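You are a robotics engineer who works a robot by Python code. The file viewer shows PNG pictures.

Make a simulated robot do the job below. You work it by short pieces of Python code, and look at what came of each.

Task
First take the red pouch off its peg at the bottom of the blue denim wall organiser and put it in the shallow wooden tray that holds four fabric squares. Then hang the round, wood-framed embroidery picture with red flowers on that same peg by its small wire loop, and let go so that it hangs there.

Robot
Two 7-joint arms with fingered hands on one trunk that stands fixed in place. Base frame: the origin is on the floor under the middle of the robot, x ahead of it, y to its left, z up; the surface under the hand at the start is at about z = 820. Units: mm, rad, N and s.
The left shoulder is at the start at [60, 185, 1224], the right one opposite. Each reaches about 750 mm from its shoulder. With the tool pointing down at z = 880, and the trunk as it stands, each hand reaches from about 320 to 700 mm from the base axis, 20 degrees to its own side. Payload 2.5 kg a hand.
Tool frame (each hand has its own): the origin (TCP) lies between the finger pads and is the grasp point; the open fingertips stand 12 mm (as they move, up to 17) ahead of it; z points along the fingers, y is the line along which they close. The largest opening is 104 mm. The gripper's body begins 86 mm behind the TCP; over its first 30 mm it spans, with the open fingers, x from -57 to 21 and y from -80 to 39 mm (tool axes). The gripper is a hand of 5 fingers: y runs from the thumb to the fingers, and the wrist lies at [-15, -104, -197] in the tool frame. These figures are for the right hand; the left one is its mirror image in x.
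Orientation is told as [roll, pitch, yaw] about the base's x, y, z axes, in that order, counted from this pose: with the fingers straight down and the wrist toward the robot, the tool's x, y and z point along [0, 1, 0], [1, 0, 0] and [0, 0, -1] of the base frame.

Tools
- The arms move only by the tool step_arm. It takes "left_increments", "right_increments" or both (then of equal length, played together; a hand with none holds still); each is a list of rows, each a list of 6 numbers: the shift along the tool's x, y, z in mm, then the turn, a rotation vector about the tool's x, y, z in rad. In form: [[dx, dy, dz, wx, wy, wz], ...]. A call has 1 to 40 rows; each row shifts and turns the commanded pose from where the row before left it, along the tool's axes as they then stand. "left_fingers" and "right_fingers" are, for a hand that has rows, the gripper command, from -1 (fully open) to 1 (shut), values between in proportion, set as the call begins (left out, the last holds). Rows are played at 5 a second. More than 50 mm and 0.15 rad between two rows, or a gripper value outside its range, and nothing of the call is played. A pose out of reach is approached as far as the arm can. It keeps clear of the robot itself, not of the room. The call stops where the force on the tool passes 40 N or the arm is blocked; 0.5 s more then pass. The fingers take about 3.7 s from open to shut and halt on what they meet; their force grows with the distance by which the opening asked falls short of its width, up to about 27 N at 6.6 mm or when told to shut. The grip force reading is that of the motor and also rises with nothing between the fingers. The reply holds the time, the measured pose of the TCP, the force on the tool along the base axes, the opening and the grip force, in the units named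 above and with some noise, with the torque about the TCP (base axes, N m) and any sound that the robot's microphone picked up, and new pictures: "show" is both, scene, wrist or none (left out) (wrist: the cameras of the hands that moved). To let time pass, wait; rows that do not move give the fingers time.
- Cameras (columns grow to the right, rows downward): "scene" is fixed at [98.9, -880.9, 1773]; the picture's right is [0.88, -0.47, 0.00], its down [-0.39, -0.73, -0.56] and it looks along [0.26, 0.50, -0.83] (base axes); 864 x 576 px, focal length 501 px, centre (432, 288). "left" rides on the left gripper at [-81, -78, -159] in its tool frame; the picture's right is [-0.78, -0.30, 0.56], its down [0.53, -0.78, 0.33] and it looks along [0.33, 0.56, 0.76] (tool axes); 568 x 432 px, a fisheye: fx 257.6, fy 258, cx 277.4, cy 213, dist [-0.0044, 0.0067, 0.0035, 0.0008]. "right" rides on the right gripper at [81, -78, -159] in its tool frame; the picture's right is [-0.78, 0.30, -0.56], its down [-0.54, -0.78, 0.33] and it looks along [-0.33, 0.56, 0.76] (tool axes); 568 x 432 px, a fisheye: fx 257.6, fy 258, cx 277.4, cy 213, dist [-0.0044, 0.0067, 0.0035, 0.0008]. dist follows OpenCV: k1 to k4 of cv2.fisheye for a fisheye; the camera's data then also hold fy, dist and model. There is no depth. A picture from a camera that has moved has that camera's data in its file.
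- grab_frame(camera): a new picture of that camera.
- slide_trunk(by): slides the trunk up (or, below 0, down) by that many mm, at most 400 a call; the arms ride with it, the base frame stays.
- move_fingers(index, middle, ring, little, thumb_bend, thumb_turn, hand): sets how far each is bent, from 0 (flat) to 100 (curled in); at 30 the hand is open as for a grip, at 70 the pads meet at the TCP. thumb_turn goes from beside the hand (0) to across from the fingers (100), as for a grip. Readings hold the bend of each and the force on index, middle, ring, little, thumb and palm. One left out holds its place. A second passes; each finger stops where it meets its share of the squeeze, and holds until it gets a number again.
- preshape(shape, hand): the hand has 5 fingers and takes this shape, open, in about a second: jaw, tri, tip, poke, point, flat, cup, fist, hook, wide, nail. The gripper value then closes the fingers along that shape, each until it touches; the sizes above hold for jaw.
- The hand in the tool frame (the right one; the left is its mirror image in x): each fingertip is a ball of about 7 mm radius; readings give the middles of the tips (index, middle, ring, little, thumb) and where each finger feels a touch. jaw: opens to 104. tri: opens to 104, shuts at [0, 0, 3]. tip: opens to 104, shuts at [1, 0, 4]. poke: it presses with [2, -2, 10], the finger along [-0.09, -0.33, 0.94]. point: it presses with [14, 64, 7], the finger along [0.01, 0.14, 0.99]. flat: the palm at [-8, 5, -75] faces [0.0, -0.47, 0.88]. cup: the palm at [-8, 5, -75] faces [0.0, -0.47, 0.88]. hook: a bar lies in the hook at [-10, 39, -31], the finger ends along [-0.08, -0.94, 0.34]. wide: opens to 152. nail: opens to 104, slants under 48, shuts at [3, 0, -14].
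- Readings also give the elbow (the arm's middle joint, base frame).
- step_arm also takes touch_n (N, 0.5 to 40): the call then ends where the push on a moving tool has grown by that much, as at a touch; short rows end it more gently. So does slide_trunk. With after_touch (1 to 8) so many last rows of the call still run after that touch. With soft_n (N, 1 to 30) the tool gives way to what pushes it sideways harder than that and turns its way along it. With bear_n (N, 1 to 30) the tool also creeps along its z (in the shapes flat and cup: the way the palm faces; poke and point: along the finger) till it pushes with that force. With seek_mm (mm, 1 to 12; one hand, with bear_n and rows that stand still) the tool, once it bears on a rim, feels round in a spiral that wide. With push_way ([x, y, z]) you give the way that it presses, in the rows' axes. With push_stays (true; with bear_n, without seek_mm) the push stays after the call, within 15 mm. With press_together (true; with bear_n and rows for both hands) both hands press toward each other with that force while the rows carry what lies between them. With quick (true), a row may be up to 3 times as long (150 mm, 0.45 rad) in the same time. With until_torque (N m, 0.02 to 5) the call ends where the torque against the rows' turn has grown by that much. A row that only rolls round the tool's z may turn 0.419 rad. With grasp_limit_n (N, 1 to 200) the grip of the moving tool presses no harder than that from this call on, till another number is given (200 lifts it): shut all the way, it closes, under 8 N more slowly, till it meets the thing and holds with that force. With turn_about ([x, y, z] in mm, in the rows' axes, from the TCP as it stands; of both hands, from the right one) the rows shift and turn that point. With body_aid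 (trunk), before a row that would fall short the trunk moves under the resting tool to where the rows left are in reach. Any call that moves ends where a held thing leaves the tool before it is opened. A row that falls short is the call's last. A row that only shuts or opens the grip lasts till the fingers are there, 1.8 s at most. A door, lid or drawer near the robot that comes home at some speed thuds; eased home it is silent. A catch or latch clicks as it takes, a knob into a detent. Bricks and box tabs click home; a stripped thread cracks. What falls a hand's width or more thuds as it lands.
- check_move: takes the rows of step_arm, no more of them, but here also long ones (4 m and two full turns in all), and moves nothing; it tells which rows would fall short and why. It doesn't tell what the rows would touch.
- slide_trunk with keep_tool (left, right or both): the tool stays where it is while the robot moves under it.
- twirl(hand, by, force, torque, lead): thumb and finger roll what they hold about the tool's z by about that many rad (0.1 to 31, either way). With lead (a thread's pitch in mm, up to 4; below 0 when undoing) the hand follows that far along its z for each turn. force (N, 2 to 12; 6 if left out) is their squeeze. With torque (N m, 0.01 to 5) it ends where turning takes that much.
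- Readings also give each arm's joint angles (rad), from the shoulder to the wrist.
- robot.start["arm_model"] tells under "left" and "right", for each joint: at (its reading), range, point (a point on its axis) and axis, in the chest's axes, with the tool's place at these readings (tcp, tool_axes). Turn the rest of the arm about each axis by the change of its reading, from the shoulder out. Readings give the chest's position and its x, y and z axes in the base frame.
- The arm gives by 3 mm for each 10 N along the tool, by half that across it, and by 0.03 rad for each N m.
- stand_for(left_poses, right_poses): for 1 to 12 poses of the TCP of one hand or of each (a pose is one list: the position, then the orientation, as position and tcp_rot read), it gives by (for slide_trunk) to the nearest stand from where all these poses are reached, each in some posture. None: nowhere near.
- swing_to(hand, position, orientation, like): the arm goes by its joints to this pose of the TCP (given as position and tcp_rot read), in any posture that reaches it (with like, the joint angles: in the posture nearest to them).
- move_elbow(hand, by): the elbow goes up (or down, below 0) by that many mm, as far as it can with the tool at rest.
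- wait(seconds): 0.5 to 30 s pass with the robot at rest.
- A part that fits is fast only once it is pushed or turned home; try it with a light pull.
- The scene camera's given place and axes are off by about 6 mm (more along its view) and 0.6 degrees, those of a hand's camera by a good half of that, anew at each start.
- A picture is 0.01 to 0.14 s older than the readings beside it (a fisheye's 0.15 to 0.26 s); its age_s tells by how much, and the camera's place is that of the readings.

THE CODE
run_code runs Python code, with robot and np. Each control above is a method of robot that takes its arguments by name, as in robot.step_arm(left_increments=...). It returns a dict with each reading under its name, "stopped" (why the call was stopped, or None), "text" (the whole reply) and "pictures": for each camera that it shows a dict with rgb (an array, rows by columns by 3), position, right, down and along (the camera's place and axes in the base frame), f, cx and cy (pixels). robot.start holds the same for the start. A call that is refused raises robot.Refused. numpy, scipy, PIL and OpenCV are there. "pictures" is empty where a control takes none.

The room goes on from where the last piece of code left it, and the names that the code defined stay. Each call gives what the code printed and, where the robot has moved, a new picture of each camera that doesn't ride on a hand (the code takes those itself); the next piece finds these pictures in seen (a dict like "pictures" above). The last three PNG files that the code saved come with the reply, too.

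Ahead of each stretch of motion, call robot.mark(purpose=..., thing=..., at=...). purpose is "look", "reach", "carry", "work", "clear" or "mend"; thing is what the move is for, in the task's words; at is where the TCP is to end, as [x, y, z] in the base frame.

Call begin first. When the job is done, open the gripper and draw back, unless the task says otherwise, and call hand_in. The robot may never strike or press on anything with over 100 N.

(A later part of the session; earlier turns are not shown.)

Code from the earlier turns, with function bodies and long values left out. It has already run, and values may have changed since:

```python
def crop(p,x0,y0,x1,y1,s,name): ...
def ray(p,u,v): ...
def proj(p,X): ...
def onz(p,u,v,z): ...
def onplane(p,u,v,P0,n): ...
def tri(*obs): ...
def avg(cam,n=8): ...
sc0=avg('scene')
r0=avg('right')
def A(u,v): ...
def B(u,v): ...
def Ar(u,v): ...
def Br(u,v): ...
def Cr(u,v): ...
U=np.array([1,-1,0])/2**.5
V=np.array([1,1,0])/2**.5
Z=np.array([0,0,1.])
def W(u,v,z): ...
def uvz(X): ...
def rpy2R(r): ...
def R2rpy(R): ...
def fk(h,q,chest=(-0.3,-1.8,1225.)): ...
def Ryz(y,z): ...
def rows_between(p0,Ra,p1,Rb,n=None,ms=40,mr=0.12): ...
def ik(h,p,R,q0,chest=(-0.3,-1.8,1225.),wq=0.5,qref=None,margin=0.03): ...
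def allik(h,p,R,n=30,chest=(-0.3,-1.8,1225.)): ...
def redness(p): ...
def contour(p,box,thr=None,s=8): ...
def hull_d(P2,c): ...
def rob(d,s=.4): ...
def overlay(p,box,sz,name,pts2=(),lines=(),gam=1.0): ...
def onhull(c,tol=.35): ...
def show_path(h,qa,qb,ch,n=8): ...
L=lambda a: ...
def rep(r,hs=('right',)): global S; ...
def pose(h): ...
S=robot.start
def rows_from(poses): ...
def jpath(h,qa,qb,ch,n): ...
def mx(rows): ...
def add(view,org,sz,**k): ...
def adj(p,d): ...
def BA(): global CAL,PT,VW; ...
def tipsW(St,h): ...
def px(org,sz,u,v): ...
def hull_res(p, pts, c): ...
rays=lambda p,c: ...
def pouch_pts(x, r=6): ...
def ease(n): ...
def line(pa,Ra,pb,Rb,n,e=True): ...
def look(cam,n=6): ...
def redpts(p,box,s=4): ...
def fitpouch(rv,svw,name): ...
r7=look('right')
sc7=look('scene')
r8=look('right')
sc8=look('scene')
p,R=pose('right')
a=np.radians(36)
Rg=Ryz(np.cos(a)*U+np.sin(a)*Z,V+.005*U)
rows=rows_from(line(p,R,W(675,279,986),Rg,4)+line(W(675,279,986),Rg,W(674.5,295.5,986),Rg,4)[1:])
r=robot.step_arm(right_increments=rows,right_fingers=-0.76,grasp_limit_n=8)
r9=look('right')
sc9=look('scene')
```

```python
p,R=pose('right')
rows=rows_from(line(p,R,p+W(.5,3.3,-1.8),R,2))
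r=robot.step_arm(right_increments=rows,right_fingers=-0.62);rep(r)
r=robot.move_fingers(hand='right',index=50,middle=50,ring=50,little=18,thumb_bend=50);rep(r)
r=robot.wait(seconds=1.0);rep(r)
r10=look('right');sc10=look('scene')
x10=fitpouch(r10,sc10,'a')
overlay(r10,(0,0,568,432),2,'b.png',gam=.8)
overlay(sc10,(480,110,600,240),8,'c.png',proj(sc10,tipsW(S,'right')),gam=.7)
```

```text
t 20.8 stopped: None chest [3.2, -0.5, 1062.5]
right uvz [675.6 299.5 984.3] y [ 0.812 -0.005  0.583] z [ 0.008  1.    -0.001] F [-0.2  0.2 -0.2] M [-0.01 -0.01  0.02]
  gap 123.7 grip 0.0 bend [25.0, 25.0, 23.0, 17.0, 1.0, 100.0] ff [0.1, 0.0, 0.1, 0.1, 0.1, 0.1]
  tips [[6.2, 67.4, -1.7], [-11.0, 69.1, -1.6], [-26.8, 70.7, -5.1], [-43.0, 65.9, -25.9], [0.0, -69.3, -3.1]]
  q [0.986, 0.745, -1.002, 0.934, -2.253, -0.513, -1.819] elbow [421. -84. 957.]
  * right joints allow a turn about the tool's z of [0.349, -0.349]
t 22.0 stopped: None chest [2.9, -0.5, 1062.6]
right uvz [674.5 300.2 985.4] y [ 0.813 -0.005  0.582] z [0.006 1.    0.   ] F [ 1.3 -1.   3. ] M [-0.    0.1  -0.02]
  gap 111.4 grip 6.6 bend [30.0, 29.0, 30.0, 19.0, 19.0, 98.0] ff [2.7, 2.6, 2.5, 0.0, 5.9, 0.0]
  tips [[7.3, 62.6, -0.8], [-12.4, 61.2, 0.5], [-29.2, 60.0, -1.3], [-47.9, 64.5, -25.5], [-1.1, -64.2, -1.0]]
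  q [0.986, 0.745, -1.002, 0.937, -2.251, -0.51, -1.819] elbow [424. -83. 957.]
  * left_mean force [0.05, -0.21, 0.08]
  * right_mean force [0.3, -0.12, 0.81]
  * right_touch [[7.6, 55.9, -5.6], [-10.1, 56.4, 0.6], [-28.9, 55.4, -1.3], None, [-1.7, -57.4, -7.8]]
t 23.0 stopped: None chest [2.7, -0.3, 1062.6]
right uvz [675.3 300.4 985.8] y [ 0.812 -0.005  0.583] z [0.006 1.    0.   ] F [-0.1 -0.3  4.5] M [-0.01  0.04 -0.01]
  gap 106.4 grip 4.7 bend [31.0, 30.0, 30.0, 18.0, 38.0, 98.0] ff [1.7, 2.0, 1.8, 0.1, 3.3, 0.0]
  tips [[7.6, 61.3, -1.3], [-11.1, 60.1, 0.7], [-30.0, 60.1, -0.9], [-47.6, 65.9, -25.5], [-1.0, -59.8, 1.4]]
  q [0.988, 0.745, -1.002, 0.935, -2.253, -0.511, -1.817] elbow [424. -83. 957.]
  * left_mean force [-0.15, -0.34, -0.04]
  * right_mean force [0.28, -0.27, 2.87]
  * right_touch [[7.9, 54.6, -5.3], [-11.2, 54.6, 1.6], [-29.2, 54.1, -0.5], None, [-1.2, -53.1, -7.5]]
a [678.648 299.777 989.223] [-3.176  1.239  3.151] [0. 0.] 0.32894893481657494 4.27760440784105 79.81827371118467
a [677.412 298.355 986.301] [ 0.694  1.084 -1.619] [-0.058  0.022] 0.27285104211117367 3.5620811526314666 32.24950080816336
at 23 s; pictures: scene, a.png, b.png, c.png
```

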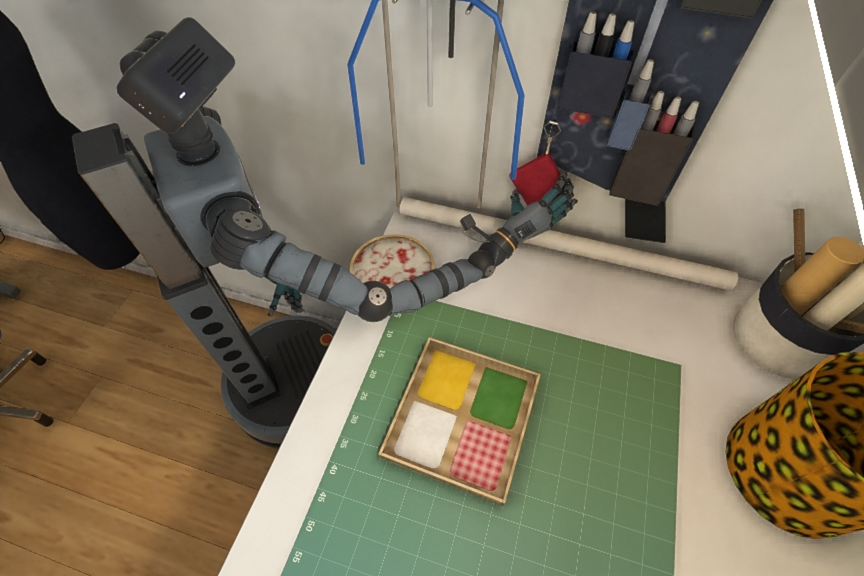

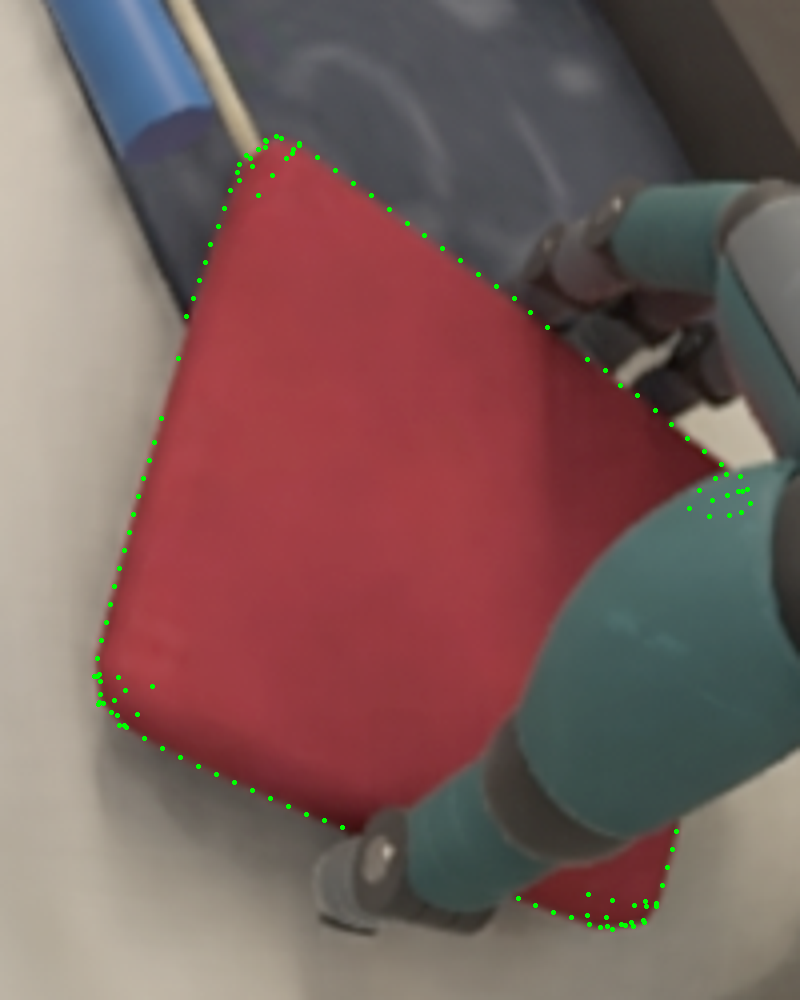

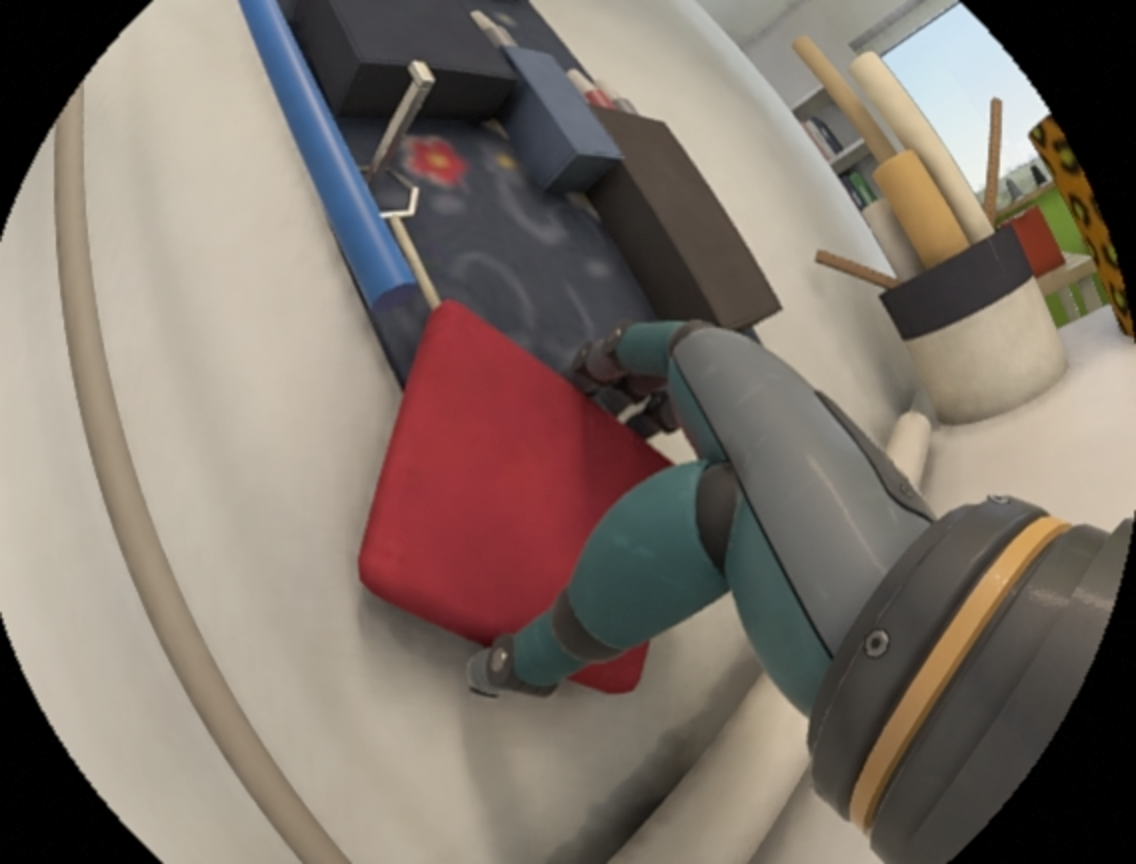

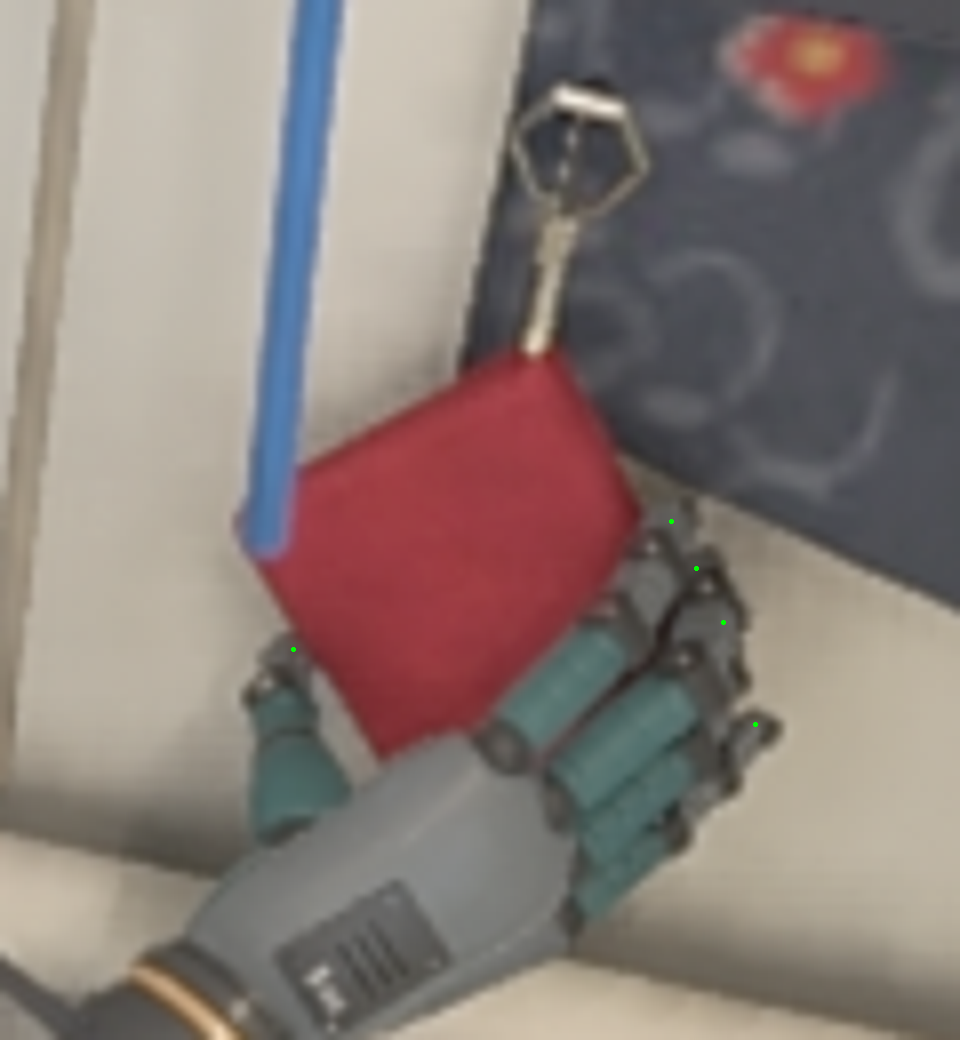

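```python
robot.mark(purpose='carry',thing='red pouch',at=L(W(640,-200,845)))
p,R=pose('right')
ps=[(p+W(*d),R) for d in [(0,0,0),(0,-1,5),(0,-3,10),(0,-8,14),(0,-15,15),(0,-23,15),(0,-28,15)]]
r=robot.step_arm(right_increments=rows_from(ps));rep(r)
r11=look('right',2);sc11=look('scene',3)
x11=fitpouch(r11,sc11,'a')
overlay(r11,(0,0,568,432),2,'a.png',gam=.8)
overlay(r11,(155,60,235,140),12,'b.png',gam=.7)
overlay(sc11,(520,105,590,175),14,'c.png',gam=.6)
```

```text
t 24.7 stopped: None chest [3.2, -0.7, 1062.5]
right uvz [674.9 272.  997.5] y [ 0.812 -0.003  0.583] z [ 0.005  1.    -0.002] F [-0.3 -0.6 -0.6] M [-0.07  0.1  -0.03]
  gap 100.2 grip 4.8 bend [33.0, 31.0, 31.0, 18.0, 35.0, 99.0] ff [2.1, 1.9, 1.1, 0.1, 4.7, 0.0]
  tips [[9.1, 57.7, 0.4], [-12.4, 58.9, 1.0], [-28.8, 58.9, -0.7], [-47.6, 65.9, -25.5], [-4.9, -55.4, 1.6]]
  q [0.946, 0.857, -0.965, 1.07, -2.217, -0.473, -1.827] elbow [ 421. -112.  959.]
  * right_touch [[9.3, 53.5, -2.1], [-12.6, 52.5, 0.7], [-28.6, 52.8, -1.0], None, [-4.2, -48.6, -5.8]]
  * right joints allow a turn about the tool's z of [2.269, -0.524]
a [ 684.649  276.562 1001.919] [-7.866 -0.293  4.228] [0. 0.] 0.2522516895444755 9.412771461223599 141.93248883156272
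a [680.405 270.804 997.566] [-0.85  -0.792 -4.111] [-0.119  0.015] 0.25482616074004694 2.023058091856394 29.656337006327714
at 25 s; pictures: scene, a.png, b.png, c.png
```

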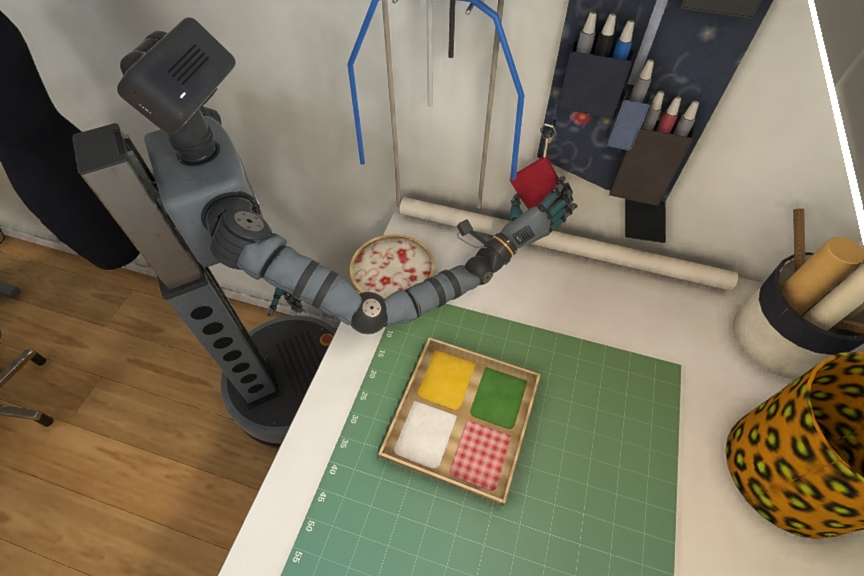

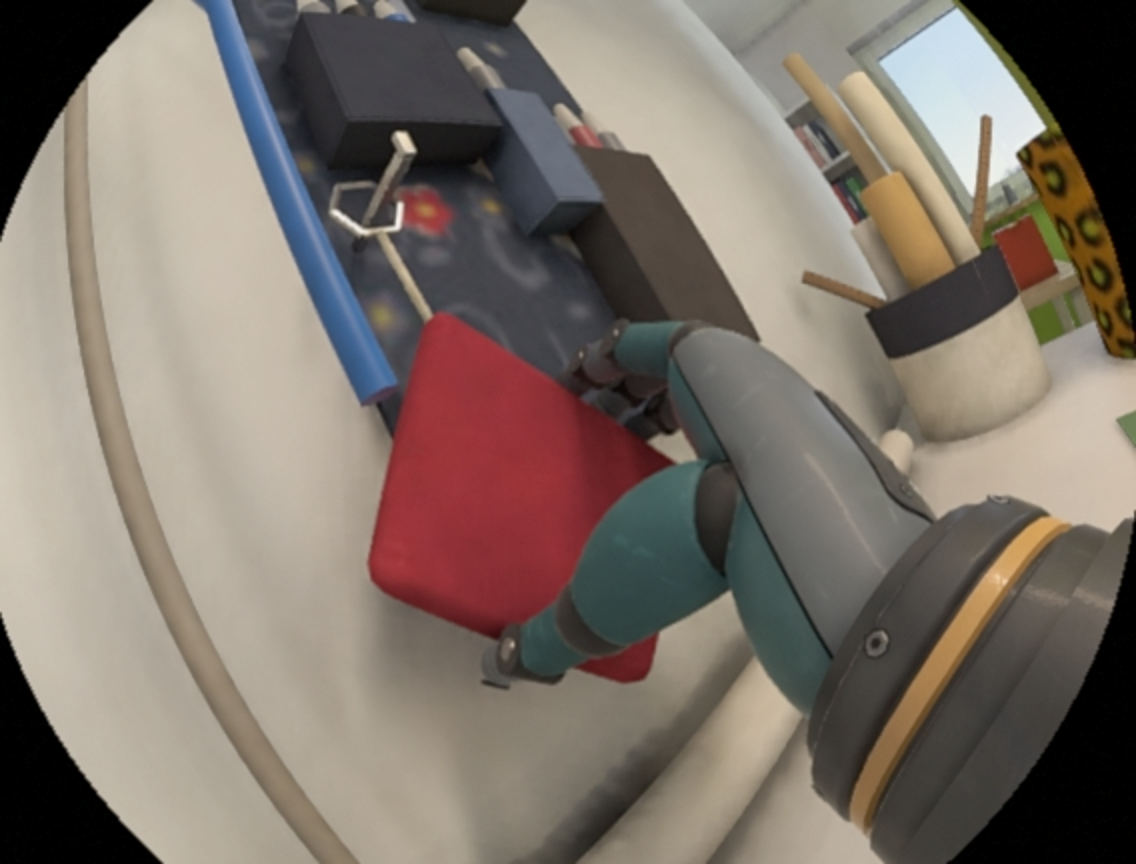

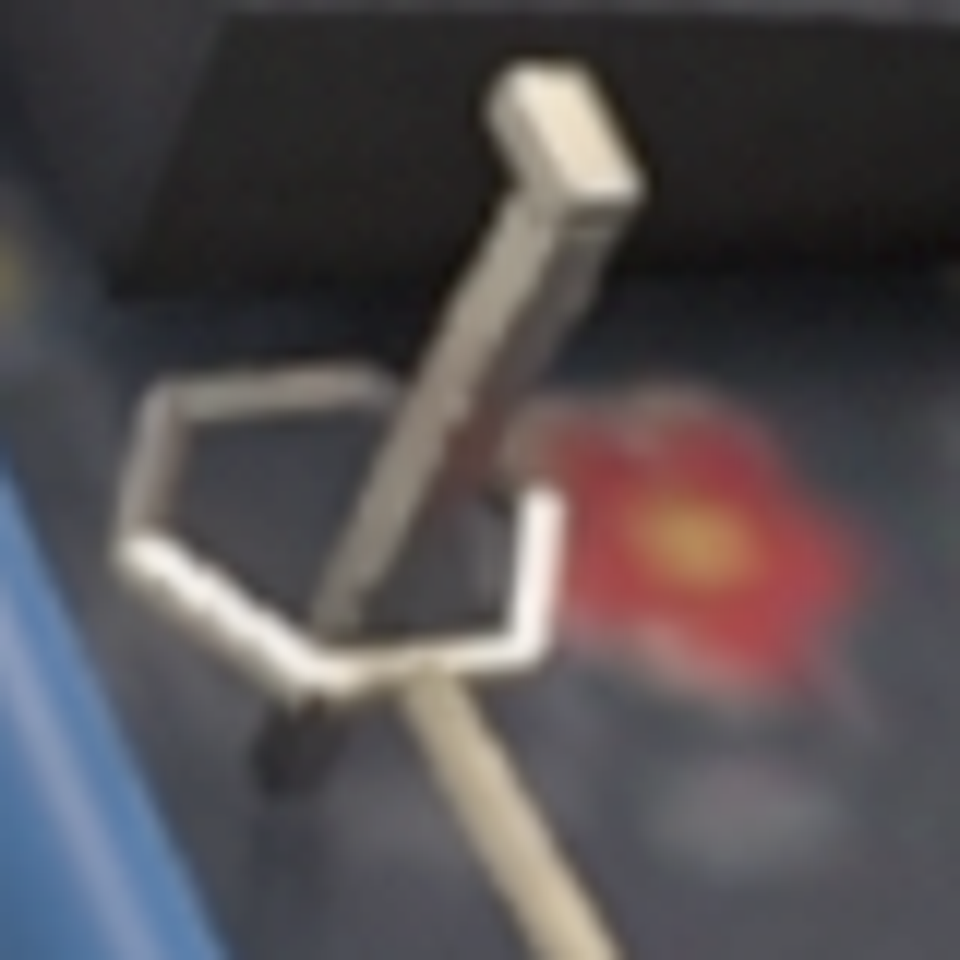

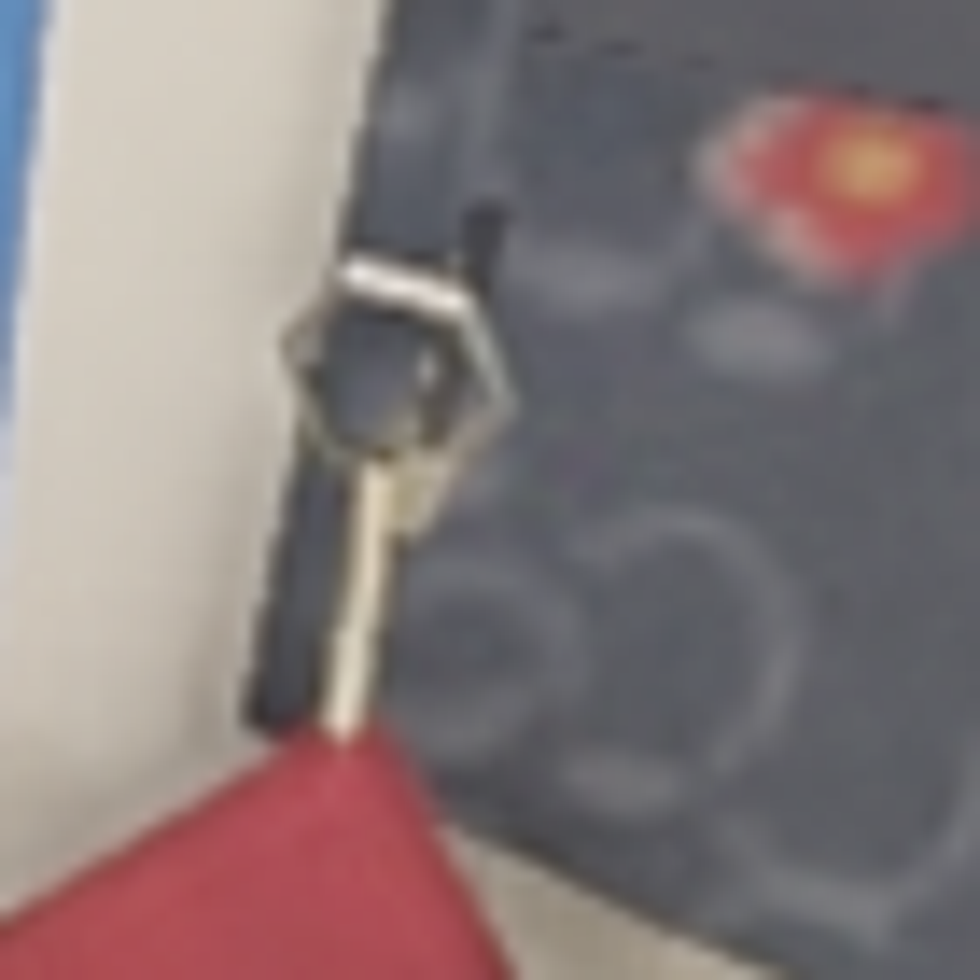

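```python
XX=[]
for n,a_,b_ in [('TL',(165,402),(347,268)),('L',(135,550),(287,352)),('BR',(530,650),(447,472)),('R',(545,492),(513,408))]:
    X,e=tri((r11,*px((155,60),12,*a_)),(sc11,*px((520,105),14,*b_)));print(n,uvz(X),e);XX.append(X)
ringc=np.mean(XX,0);print(uvz(ringc))
p,R=pose('right')
d=W(676,254,1152.5)-ringc
r=robot.step_arm(right_increments=rows_from(line(p,R,p+d,R,6)));rep(r)
r12=look('right',2);sc12=look('scene',3)
x12=fitpouch(r12,sc12,'a')
overlay(r12,(0,0,568,432),2,'a.png',gam=.8)
overlay(r12,(155,60,235,140),12,'b.png',gam=.7)
overlay(sc12,(520,105,590,175),14,'c.png',gam=.6)
```

```text
TL [ 659.578  276.269 1160.595] [0.8, 0.8]
L [ 653.308  275.562 1146.26 ] [0.1, 0.1]
BR [ 678.94   274.539 1132.176] [0.5, 0.5]
R [ 685.49   273.341 1145.759] [0.3, 0.3]
[ 669.329  274.928 1146.197]
t 26.2 stopped: None chest [3.0, -0.8, 1062.5]
right uvz [ 681.7  249.5 1007.2] y [ 0.808 -0.005  0.589] z [0.005 1.    0.   ] F [ 0.4  0.2 -0.7] M [-0.04 -0.01 -0.04]
  gap 95.8 grip 5.5 bend [34.0, 32.0, 32.0, 18.0, 34.0, 99.0] ff [1.9, 1.9, 1.5, 0.0, 5.7, 0.0]
  tips [[10.4, 55.6, 0.7], [-11.9, 56.7, 2.6], [-28.7, 57.0, -1.7], [-47.6, 65.9, -25.5], [-4.7, -52.2, 3.5]]
  q [0.948, 0.923, -0.983, 1.094, -2.229, -0.492, -1.773] elbow [ 423. -127.  969.]
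  * right_touch [[10.1, 51.2, -0.4], [-11.8, 50.4, 2.5], [-28.9, 52.2, -1.7], None, [-3.6, -46.0, -5.3]]
  * right joints allow a turn about the tool's z of [2.269, -0.524]
a [ 691.677  257.258 1011.532] [-8.251 -1.024  5.852] [0. 0.] 0.2507240688969581 12.037913795012793 189.04728884066523
a [ 685.968  249.166 1006.095] [ 0.894 -1.724 -4.431] [-0.153  0.016] 0.19532035655220747 1.6611420622130137 24.08378929506022
at 26 s; pictures: scene, a.png, b.png, c.png
```

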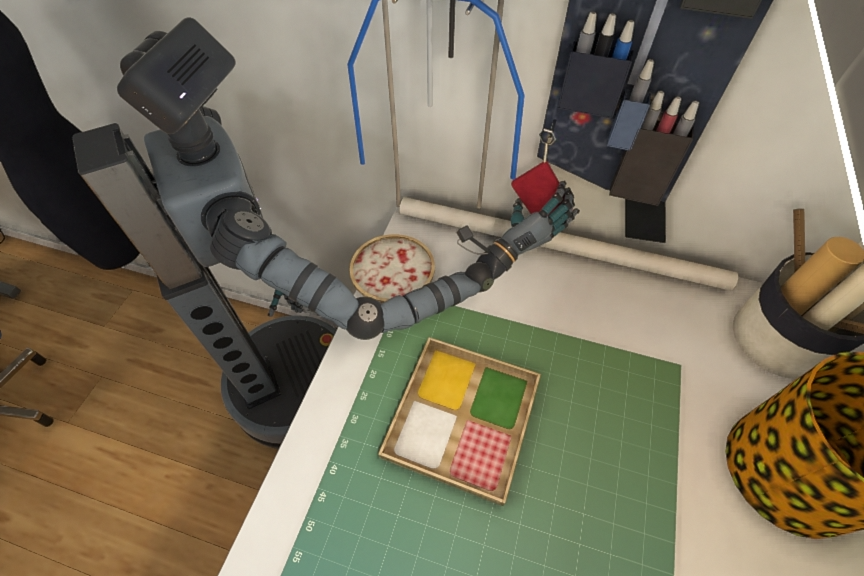

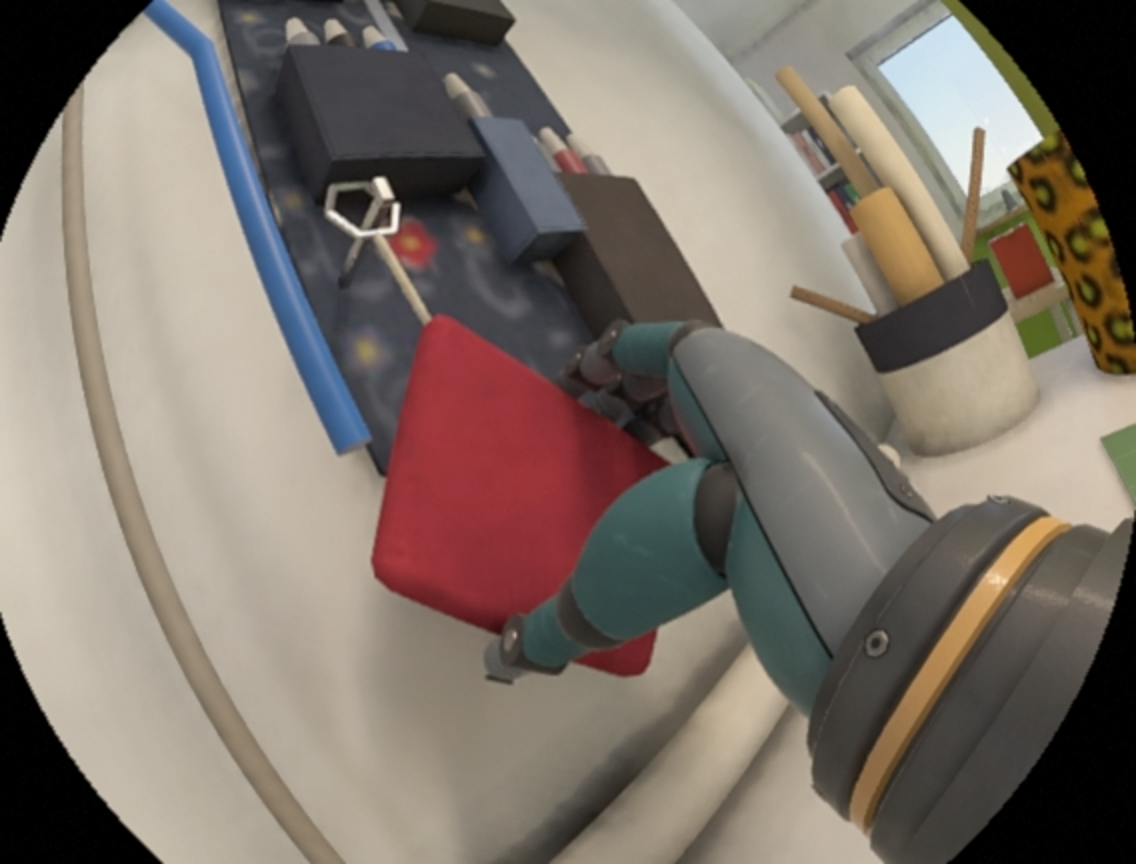

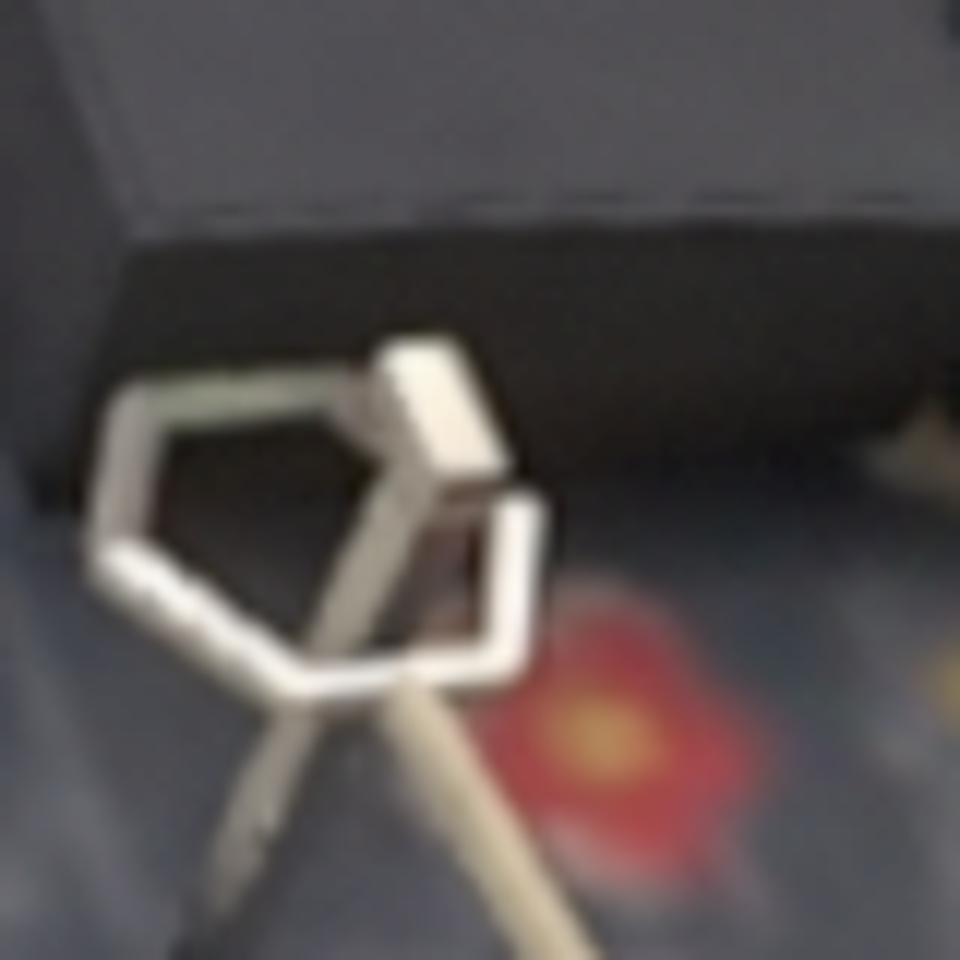

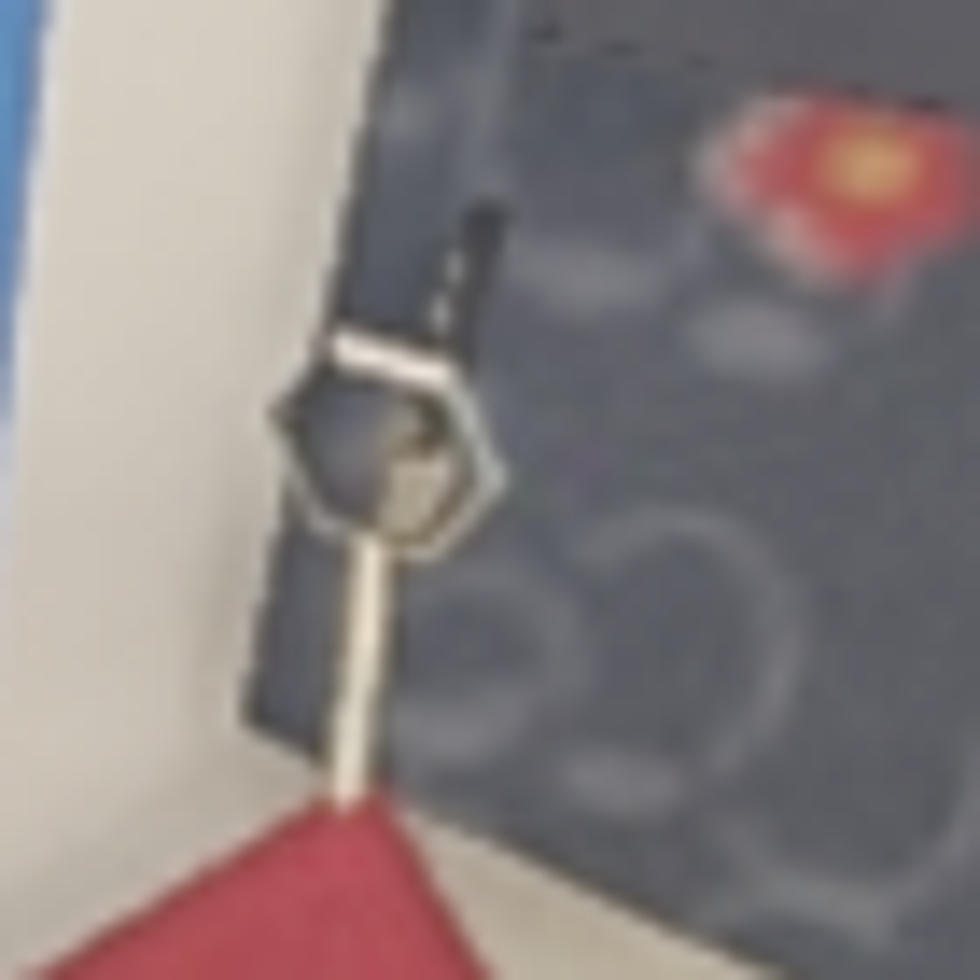

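```python
XX=[]
for n,a_,b_ in [('TL',(140,408),(337,345)),('L',(108,558),(277,415)),('BR',(508,662),(435,552)),('R',(522,503),(498,480))]:
    X,e=tri((r12,*px((155,60),12,*a_)),(sc12,*px((520,105),14,*b_)));XX.append(X)
ringc=np.mean(XX,0);print('ring',uvz(ringc))
for q in [(430,338),(541,373),(505,503),(379,455)]: print(uvz(onz(VW['s0'],*q,847)))
overlay(sc0,(370,330,550,510),5,'a.png',gam=.9)
overlay(r0,(220,275,330,390),8,'b.png',gam=.9)
def bez(P,n,e=True):
    from math import comb
    P=np.array(P,float);k=len(P)-1;tt=np.linspace(0,1,400)
    C=sum(comb(k,i)*((1-tt)**(k-i)*tt**i)[:,None]*P[i] for i in range(k+1))
    s=np.r_[0,np.cumsum(np.linalg.norm(np.diff(C,axis=0),axis=1))];s/=s[-1]
    return np.stack([np.interp(ease(n) if e else np.linspace(0,1,n+1),s,C[:,j]) for j in range(3)],1)
p,R=pose('right')
p1=p+W(676,252,1153)-ringc
for yy in (0,15,30,-10):
    Rt=Ryz(np.cos(np.radians(yy))*U+np.sin(np.radians(yy))*V,-Z)
    ps=[(p,R),(p1,R),(p1+W(0,-7,0),R),(p1+W(0,-16,0),R),(p1+W(0,-28,0),R)]
    n=20;C=bez([ps[-1][0],W(685,50,1005),W(640,-243,1000),W(635,-243,865)],n)
    Rs=[b for _,b in line(p,R,p,Rt,n)]
    ps+=list(zip(C,Rs))[1:]
    rows=rows_from(ps);print(yy,mx(rows),robot.check_move(right_increments=rows+[[0,0,28,0,0,0]])['text'][:250])
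```

```text
ring [ 670.511  250.487 1152.905]
[535.802 -71.598 847.   ]
[773.472 -81.643 847.   ]
[ 758.148 -343.644  847.   ]
[ 519.794 -331.662  847.   ]
0 (24, np.float64(32.8), np.float64(0.104)) every row is in reach
right fingertips at the last pose, as now bent (base frame): [[324.0, -653.0, 836.0], [309.0, -669.0, 834.0], [297.0, -681.0, 837.0], [290.0, -700.0, 861.0], [236.0, -586.0, 833.0]]
15 (24, np.float64(32.8), np.float64(0.1)) every row is in reach
right fingertips at the last pose, as now bent (base frame): [[330.0, -640.0, 836.0], [320.0, -659.0, 834.0], [312.0, -674.0, 837.0], [311.0, -694.0, 861.0], [228.0, -598.0, 833.0]]
30 (24, np.float64(32.8), np.float64(0.098)) every row is in reach
right fingertips at the last pose, as now bent (base frame): [[333.0, -625.0, 836.0], [329.0, -647.0, 834.0], [324.0, -663.0, 837.0], [328.0, -683.0, 861.0], [224.0, -612.0, 833.0]]
-10 (24, np.float64(32.8), np.float64(0.107)) every row is in reach
right fingertips at the last pose, as now bent (base frame): [[317.0, -660.0, 836.0], [300.0, -674.0, 834.0], [286.0, -684.0, 837.0], [276.0, -701.0, 861.0], [242.0, -580.0, 833.0]]
at 26 s; pictures: scene, a.png, b.png
```

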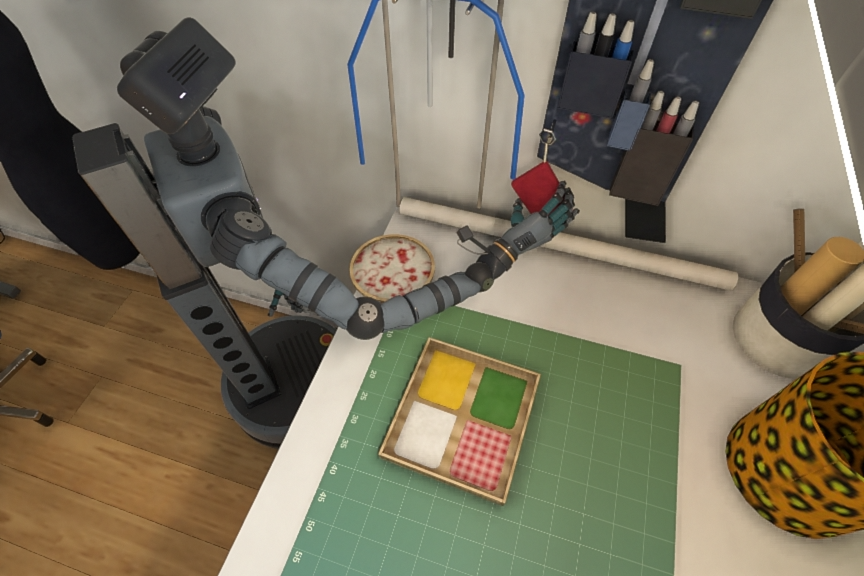

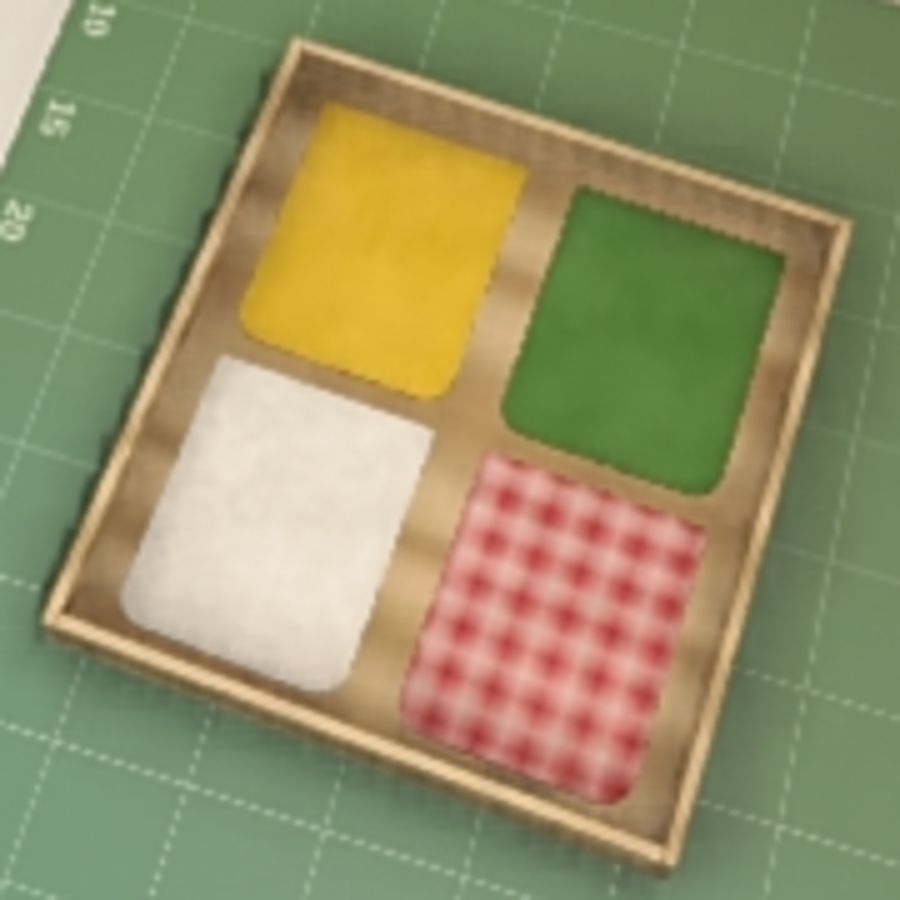

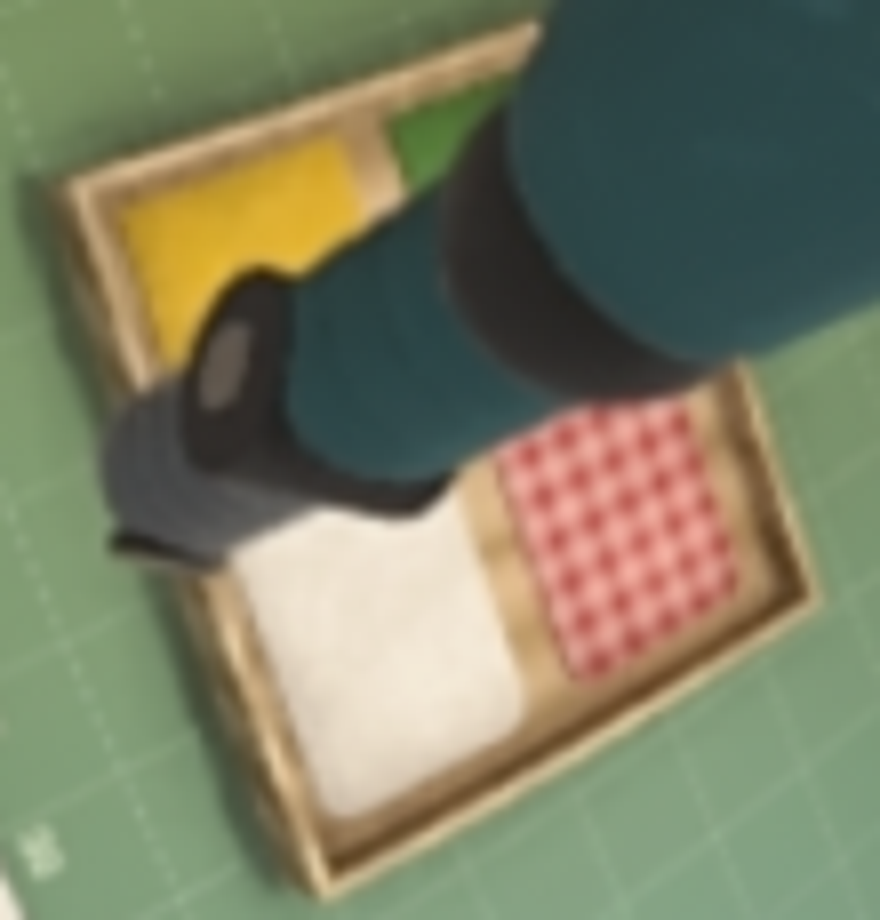

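```python
yy=-6
Rt=Ryz(np.cos(np.radians(yy))*U+np.sin(np.radians(yy))*V,-Z)
p1=p+W(6,0,-.5)
ps=[(p,R),(p1,R),(p1+W(0,-2,0),R),(p1+W(0,-8,0),R),(p1+W(0,-16,0),R),(p1+W(0,-28,0),R)]
n=20;C=bez([ps[-1][0],W(685,50,1005),W(635,-236,1000),W(628,-236,860)],n)
ps+=list(zip(C,[b for _,b in line(p,R,p,Rt,n)]))[1:]
rows=rows_from(ps);c=robot.check_move(right_increments=rows+[[0,0,28,0,0,0]])['text'];print(c[:40])
assert c.startswith('every')
robot.mark(purpose='carry',thing='red pouch',at=L(W(628,-236,840)))
r=robot.step_arm(right_increments=rows);rep(r)
r13=look('right',2);sc13=look('scene',2)
overlay(r13,(0,0,568,432),2,'a.png',gam=.8)
```

```text
every row is in reach
right fingertips a
t 31.7 stopped: None chest [1.6, -1.6, 1062.8]
right uvz [ 626.1 -236.5  859.5] y [ 0.995 -0.101 -0.006] z [-0.006 -0.001 -1.   ] F [-0.6 -0.1 -0.4] M [-0.01 -0.01 -0.01]
  gap 86.4 grip 4.6 bend [36.0, 34.0, 34.0, 18.0, 35.0, 100.0] ff [1.7, 1.6, 1.5, 0.0, 4.5, 0.0]
  tips [[10.9, 53.2, 1.4], [-10.9, 54.1, 2.8], [-28.4, 54.8, 0.3], [-47.6, 65.9, -25.5], [-6.9, -47.2, 2.9]]
  q [-0.206, 2.389, -1.058, 1.689, -2.496, -0.099, -0.986] elbow [ 344. -196. 1241.]
  * right_touch [[10.1, 47.3, 1.7], [-12.7, 48.3, 2.1], [-28.1, 48.9, 1.5], None, [-5.5, -41.9, -4.8]]
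  * right joints allow a turn about the tool's z of [0.349, -1.396]
at 32 s; pictures: scene, a.png
```

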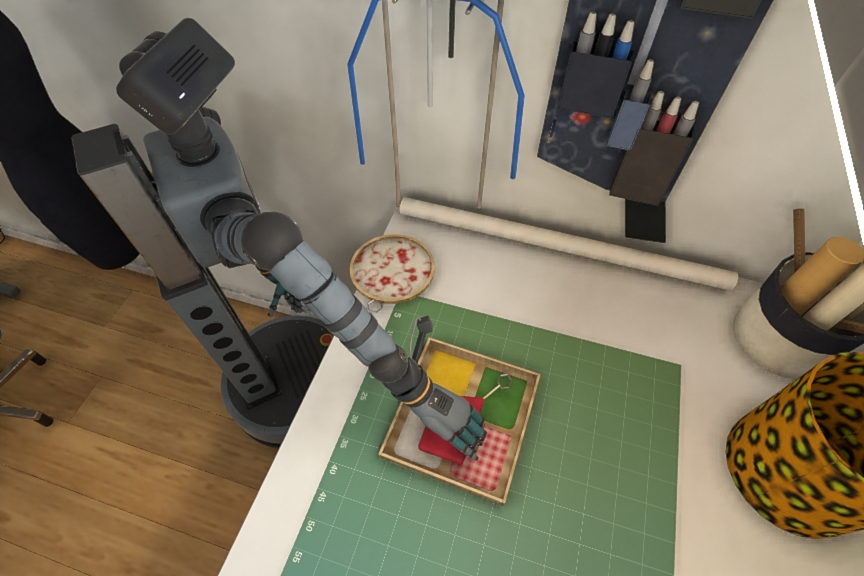

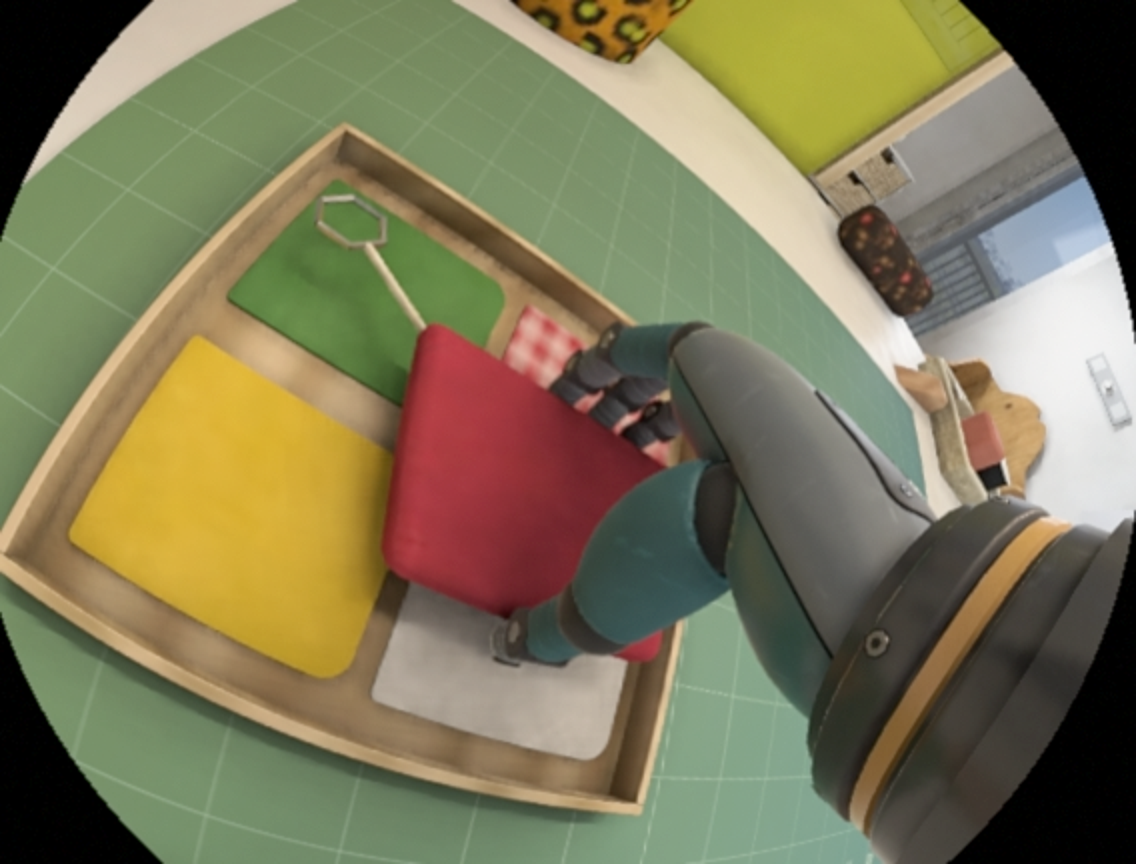

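```python
for a_,b_ in [((197,337),(528,170)),((70,538),(328,100)),((229,297),(580,185)),((372,695),(222,355)),((527,306),(705,528))]:
    X,e=tri((r13,*px((0,0),2,*a_)),(VW['s0'],*px((370,330),5,*b_)));print(uvz(X),e)
r=robot.step_arm(right_increments=[[0,0,5,0,0,0]]*3+[[0,0,2,0,0,0]]*7,touch_n=2.5);rep(r)
```

```text
[640.342 -90.939 827.687] [0.2, 0.2]
[551.113 -85.756 829.323] [0.4, 0.4]
[662.569 -92.129 828.635] [0.3, 0.3]
[ 544.827 -206.736  830.03 ] [0.1, 0.1]
[ 742.835 -217.458  829.737] [0.3, 0.3]
t 33.4 stopped: stopped in row 6 (right hand): the force on the tool changed by as much as was asked; the commanded pose now lies on the row's line, as far along as the tool got chest [1.3, -1.5, 1062.8]
right uvz [ 628.4 -237.   842. ] y [ 0.995 -0.101 -0.006] z [-0.006 -0.    -1.   ] F [ 0.4 -0.9 -0.4] M [-0.    0.03  0.01]
  gap 83.5 grip 4.2 bend [37.0, 35.0, 34.0, 18.0, 35.0, 100.0] ff [1.6, 1.5, 1.4, 0.0, 4.4, 0.0]
  tips [[10.1, 50.3, 0.8], [-11.3, 52.8, 2.0], [-29.6, 54.6, 1.1], [-47.6, 65.9, -25.5], [-8.0, -45.2, 4.2]]
  q [-0.197, 2.328, -1.038, 1.681, -2.503, -0.051, -1.012] elbow [ 352. -204. 1230.]
  * right_touch [[9.3, 46.4, 1.6], [-11.9, 47.4, 1.7], [-28.7, 47.8, 1.6], None, [-7.7, -39.6, -2.9]]
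  * right joints allow a turn about the tool's z of [0.349, -1.396]
  * stopped in row 6 (right hand) the force on the tool changed by as much as was asked; the commanded pose now lies on the row's line, as far along as the tool got
at 33 s; pictures: scene
```

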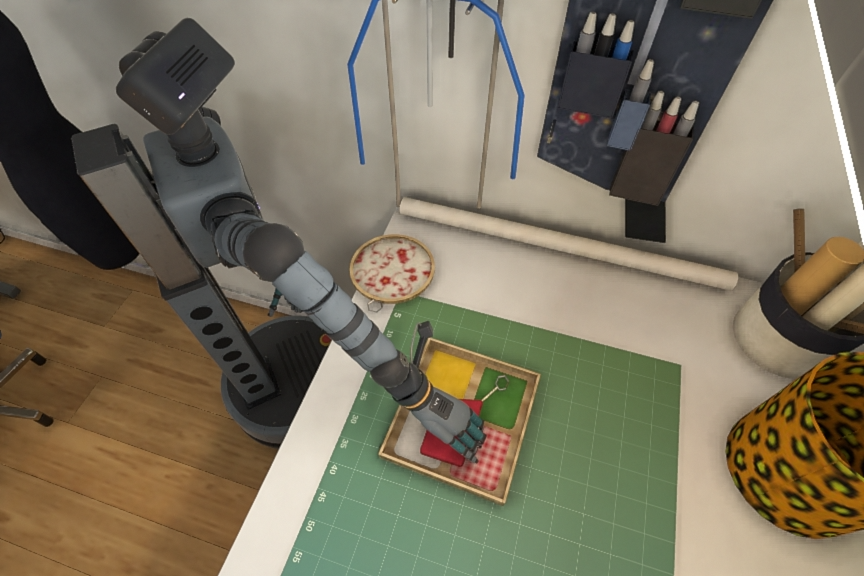

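```python
robot.mark(purpose='clear',thing='red pouch',at=L(W(628,-237,890)))
rows=[[0,0,-.5,0,0,0]]*2+[[0]*6]*6+[[0,0,-6,0,0,0],[0,0,-14,0,0,0],[0,0,-16,0,0,0],[0,0,-11,0,0,0]]
print(robot.check_move(right_increments=rows)['text'][:200])
r=robot.step_arm(right_increments=rows,right_fingers=-0.8);rep(r)
r14=look('right',4);sc14=look('scene',8)
overlay(r14,(0,0,568,432),2,'a.png',gam=.8)
overlay(sc14,(342,226,442,316),10,'b.png',gam=.9)
```

```text
every row is in reach
right fingertips at the last pose, as now bent (base frame): [[317.0, -644.0, 889.0], [302.0, -659.0, 888.0], [288.0, -671.0, 889.0], [282.0, -692.0, 915.0], [242.0, -581.0, 886.
t 37.8 stopped: None chest [1.4, -1.4, 1062.8]
right uvz [ 624.9 -237.7  891.6] y [ 0.995 -0.101 -0.004] z [-0.004 -0.002 -1.   ] F [-0.2  0.4  0. ] M [-0.01 -0.04  0.  ]
  gap 138.2 grip 0.1 bend [21.0, 21.0, 19.0, 10.0, 0.0, 100.0] ff [0.1, 0.1, 0.0, 0.1, 0.0, 0.0]
  tips [[6.4, 75.0, -7.6], [-11.1, 76.9, -7.9], [-28.1, 75.5, -9.6], [-44.5, 72.3, -31.2], [-0.1, -75.8, -8.1]]
  q [-0.234, 2.489, -1.089, 1.688, -2.463, -0.199, -0.958] elbow [ 339. -176. 1258.]
  * right joints allow a turn about the tool's z of [0.175, -1.396]
at 38 s; pictures: scene, a.png, b.png
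```

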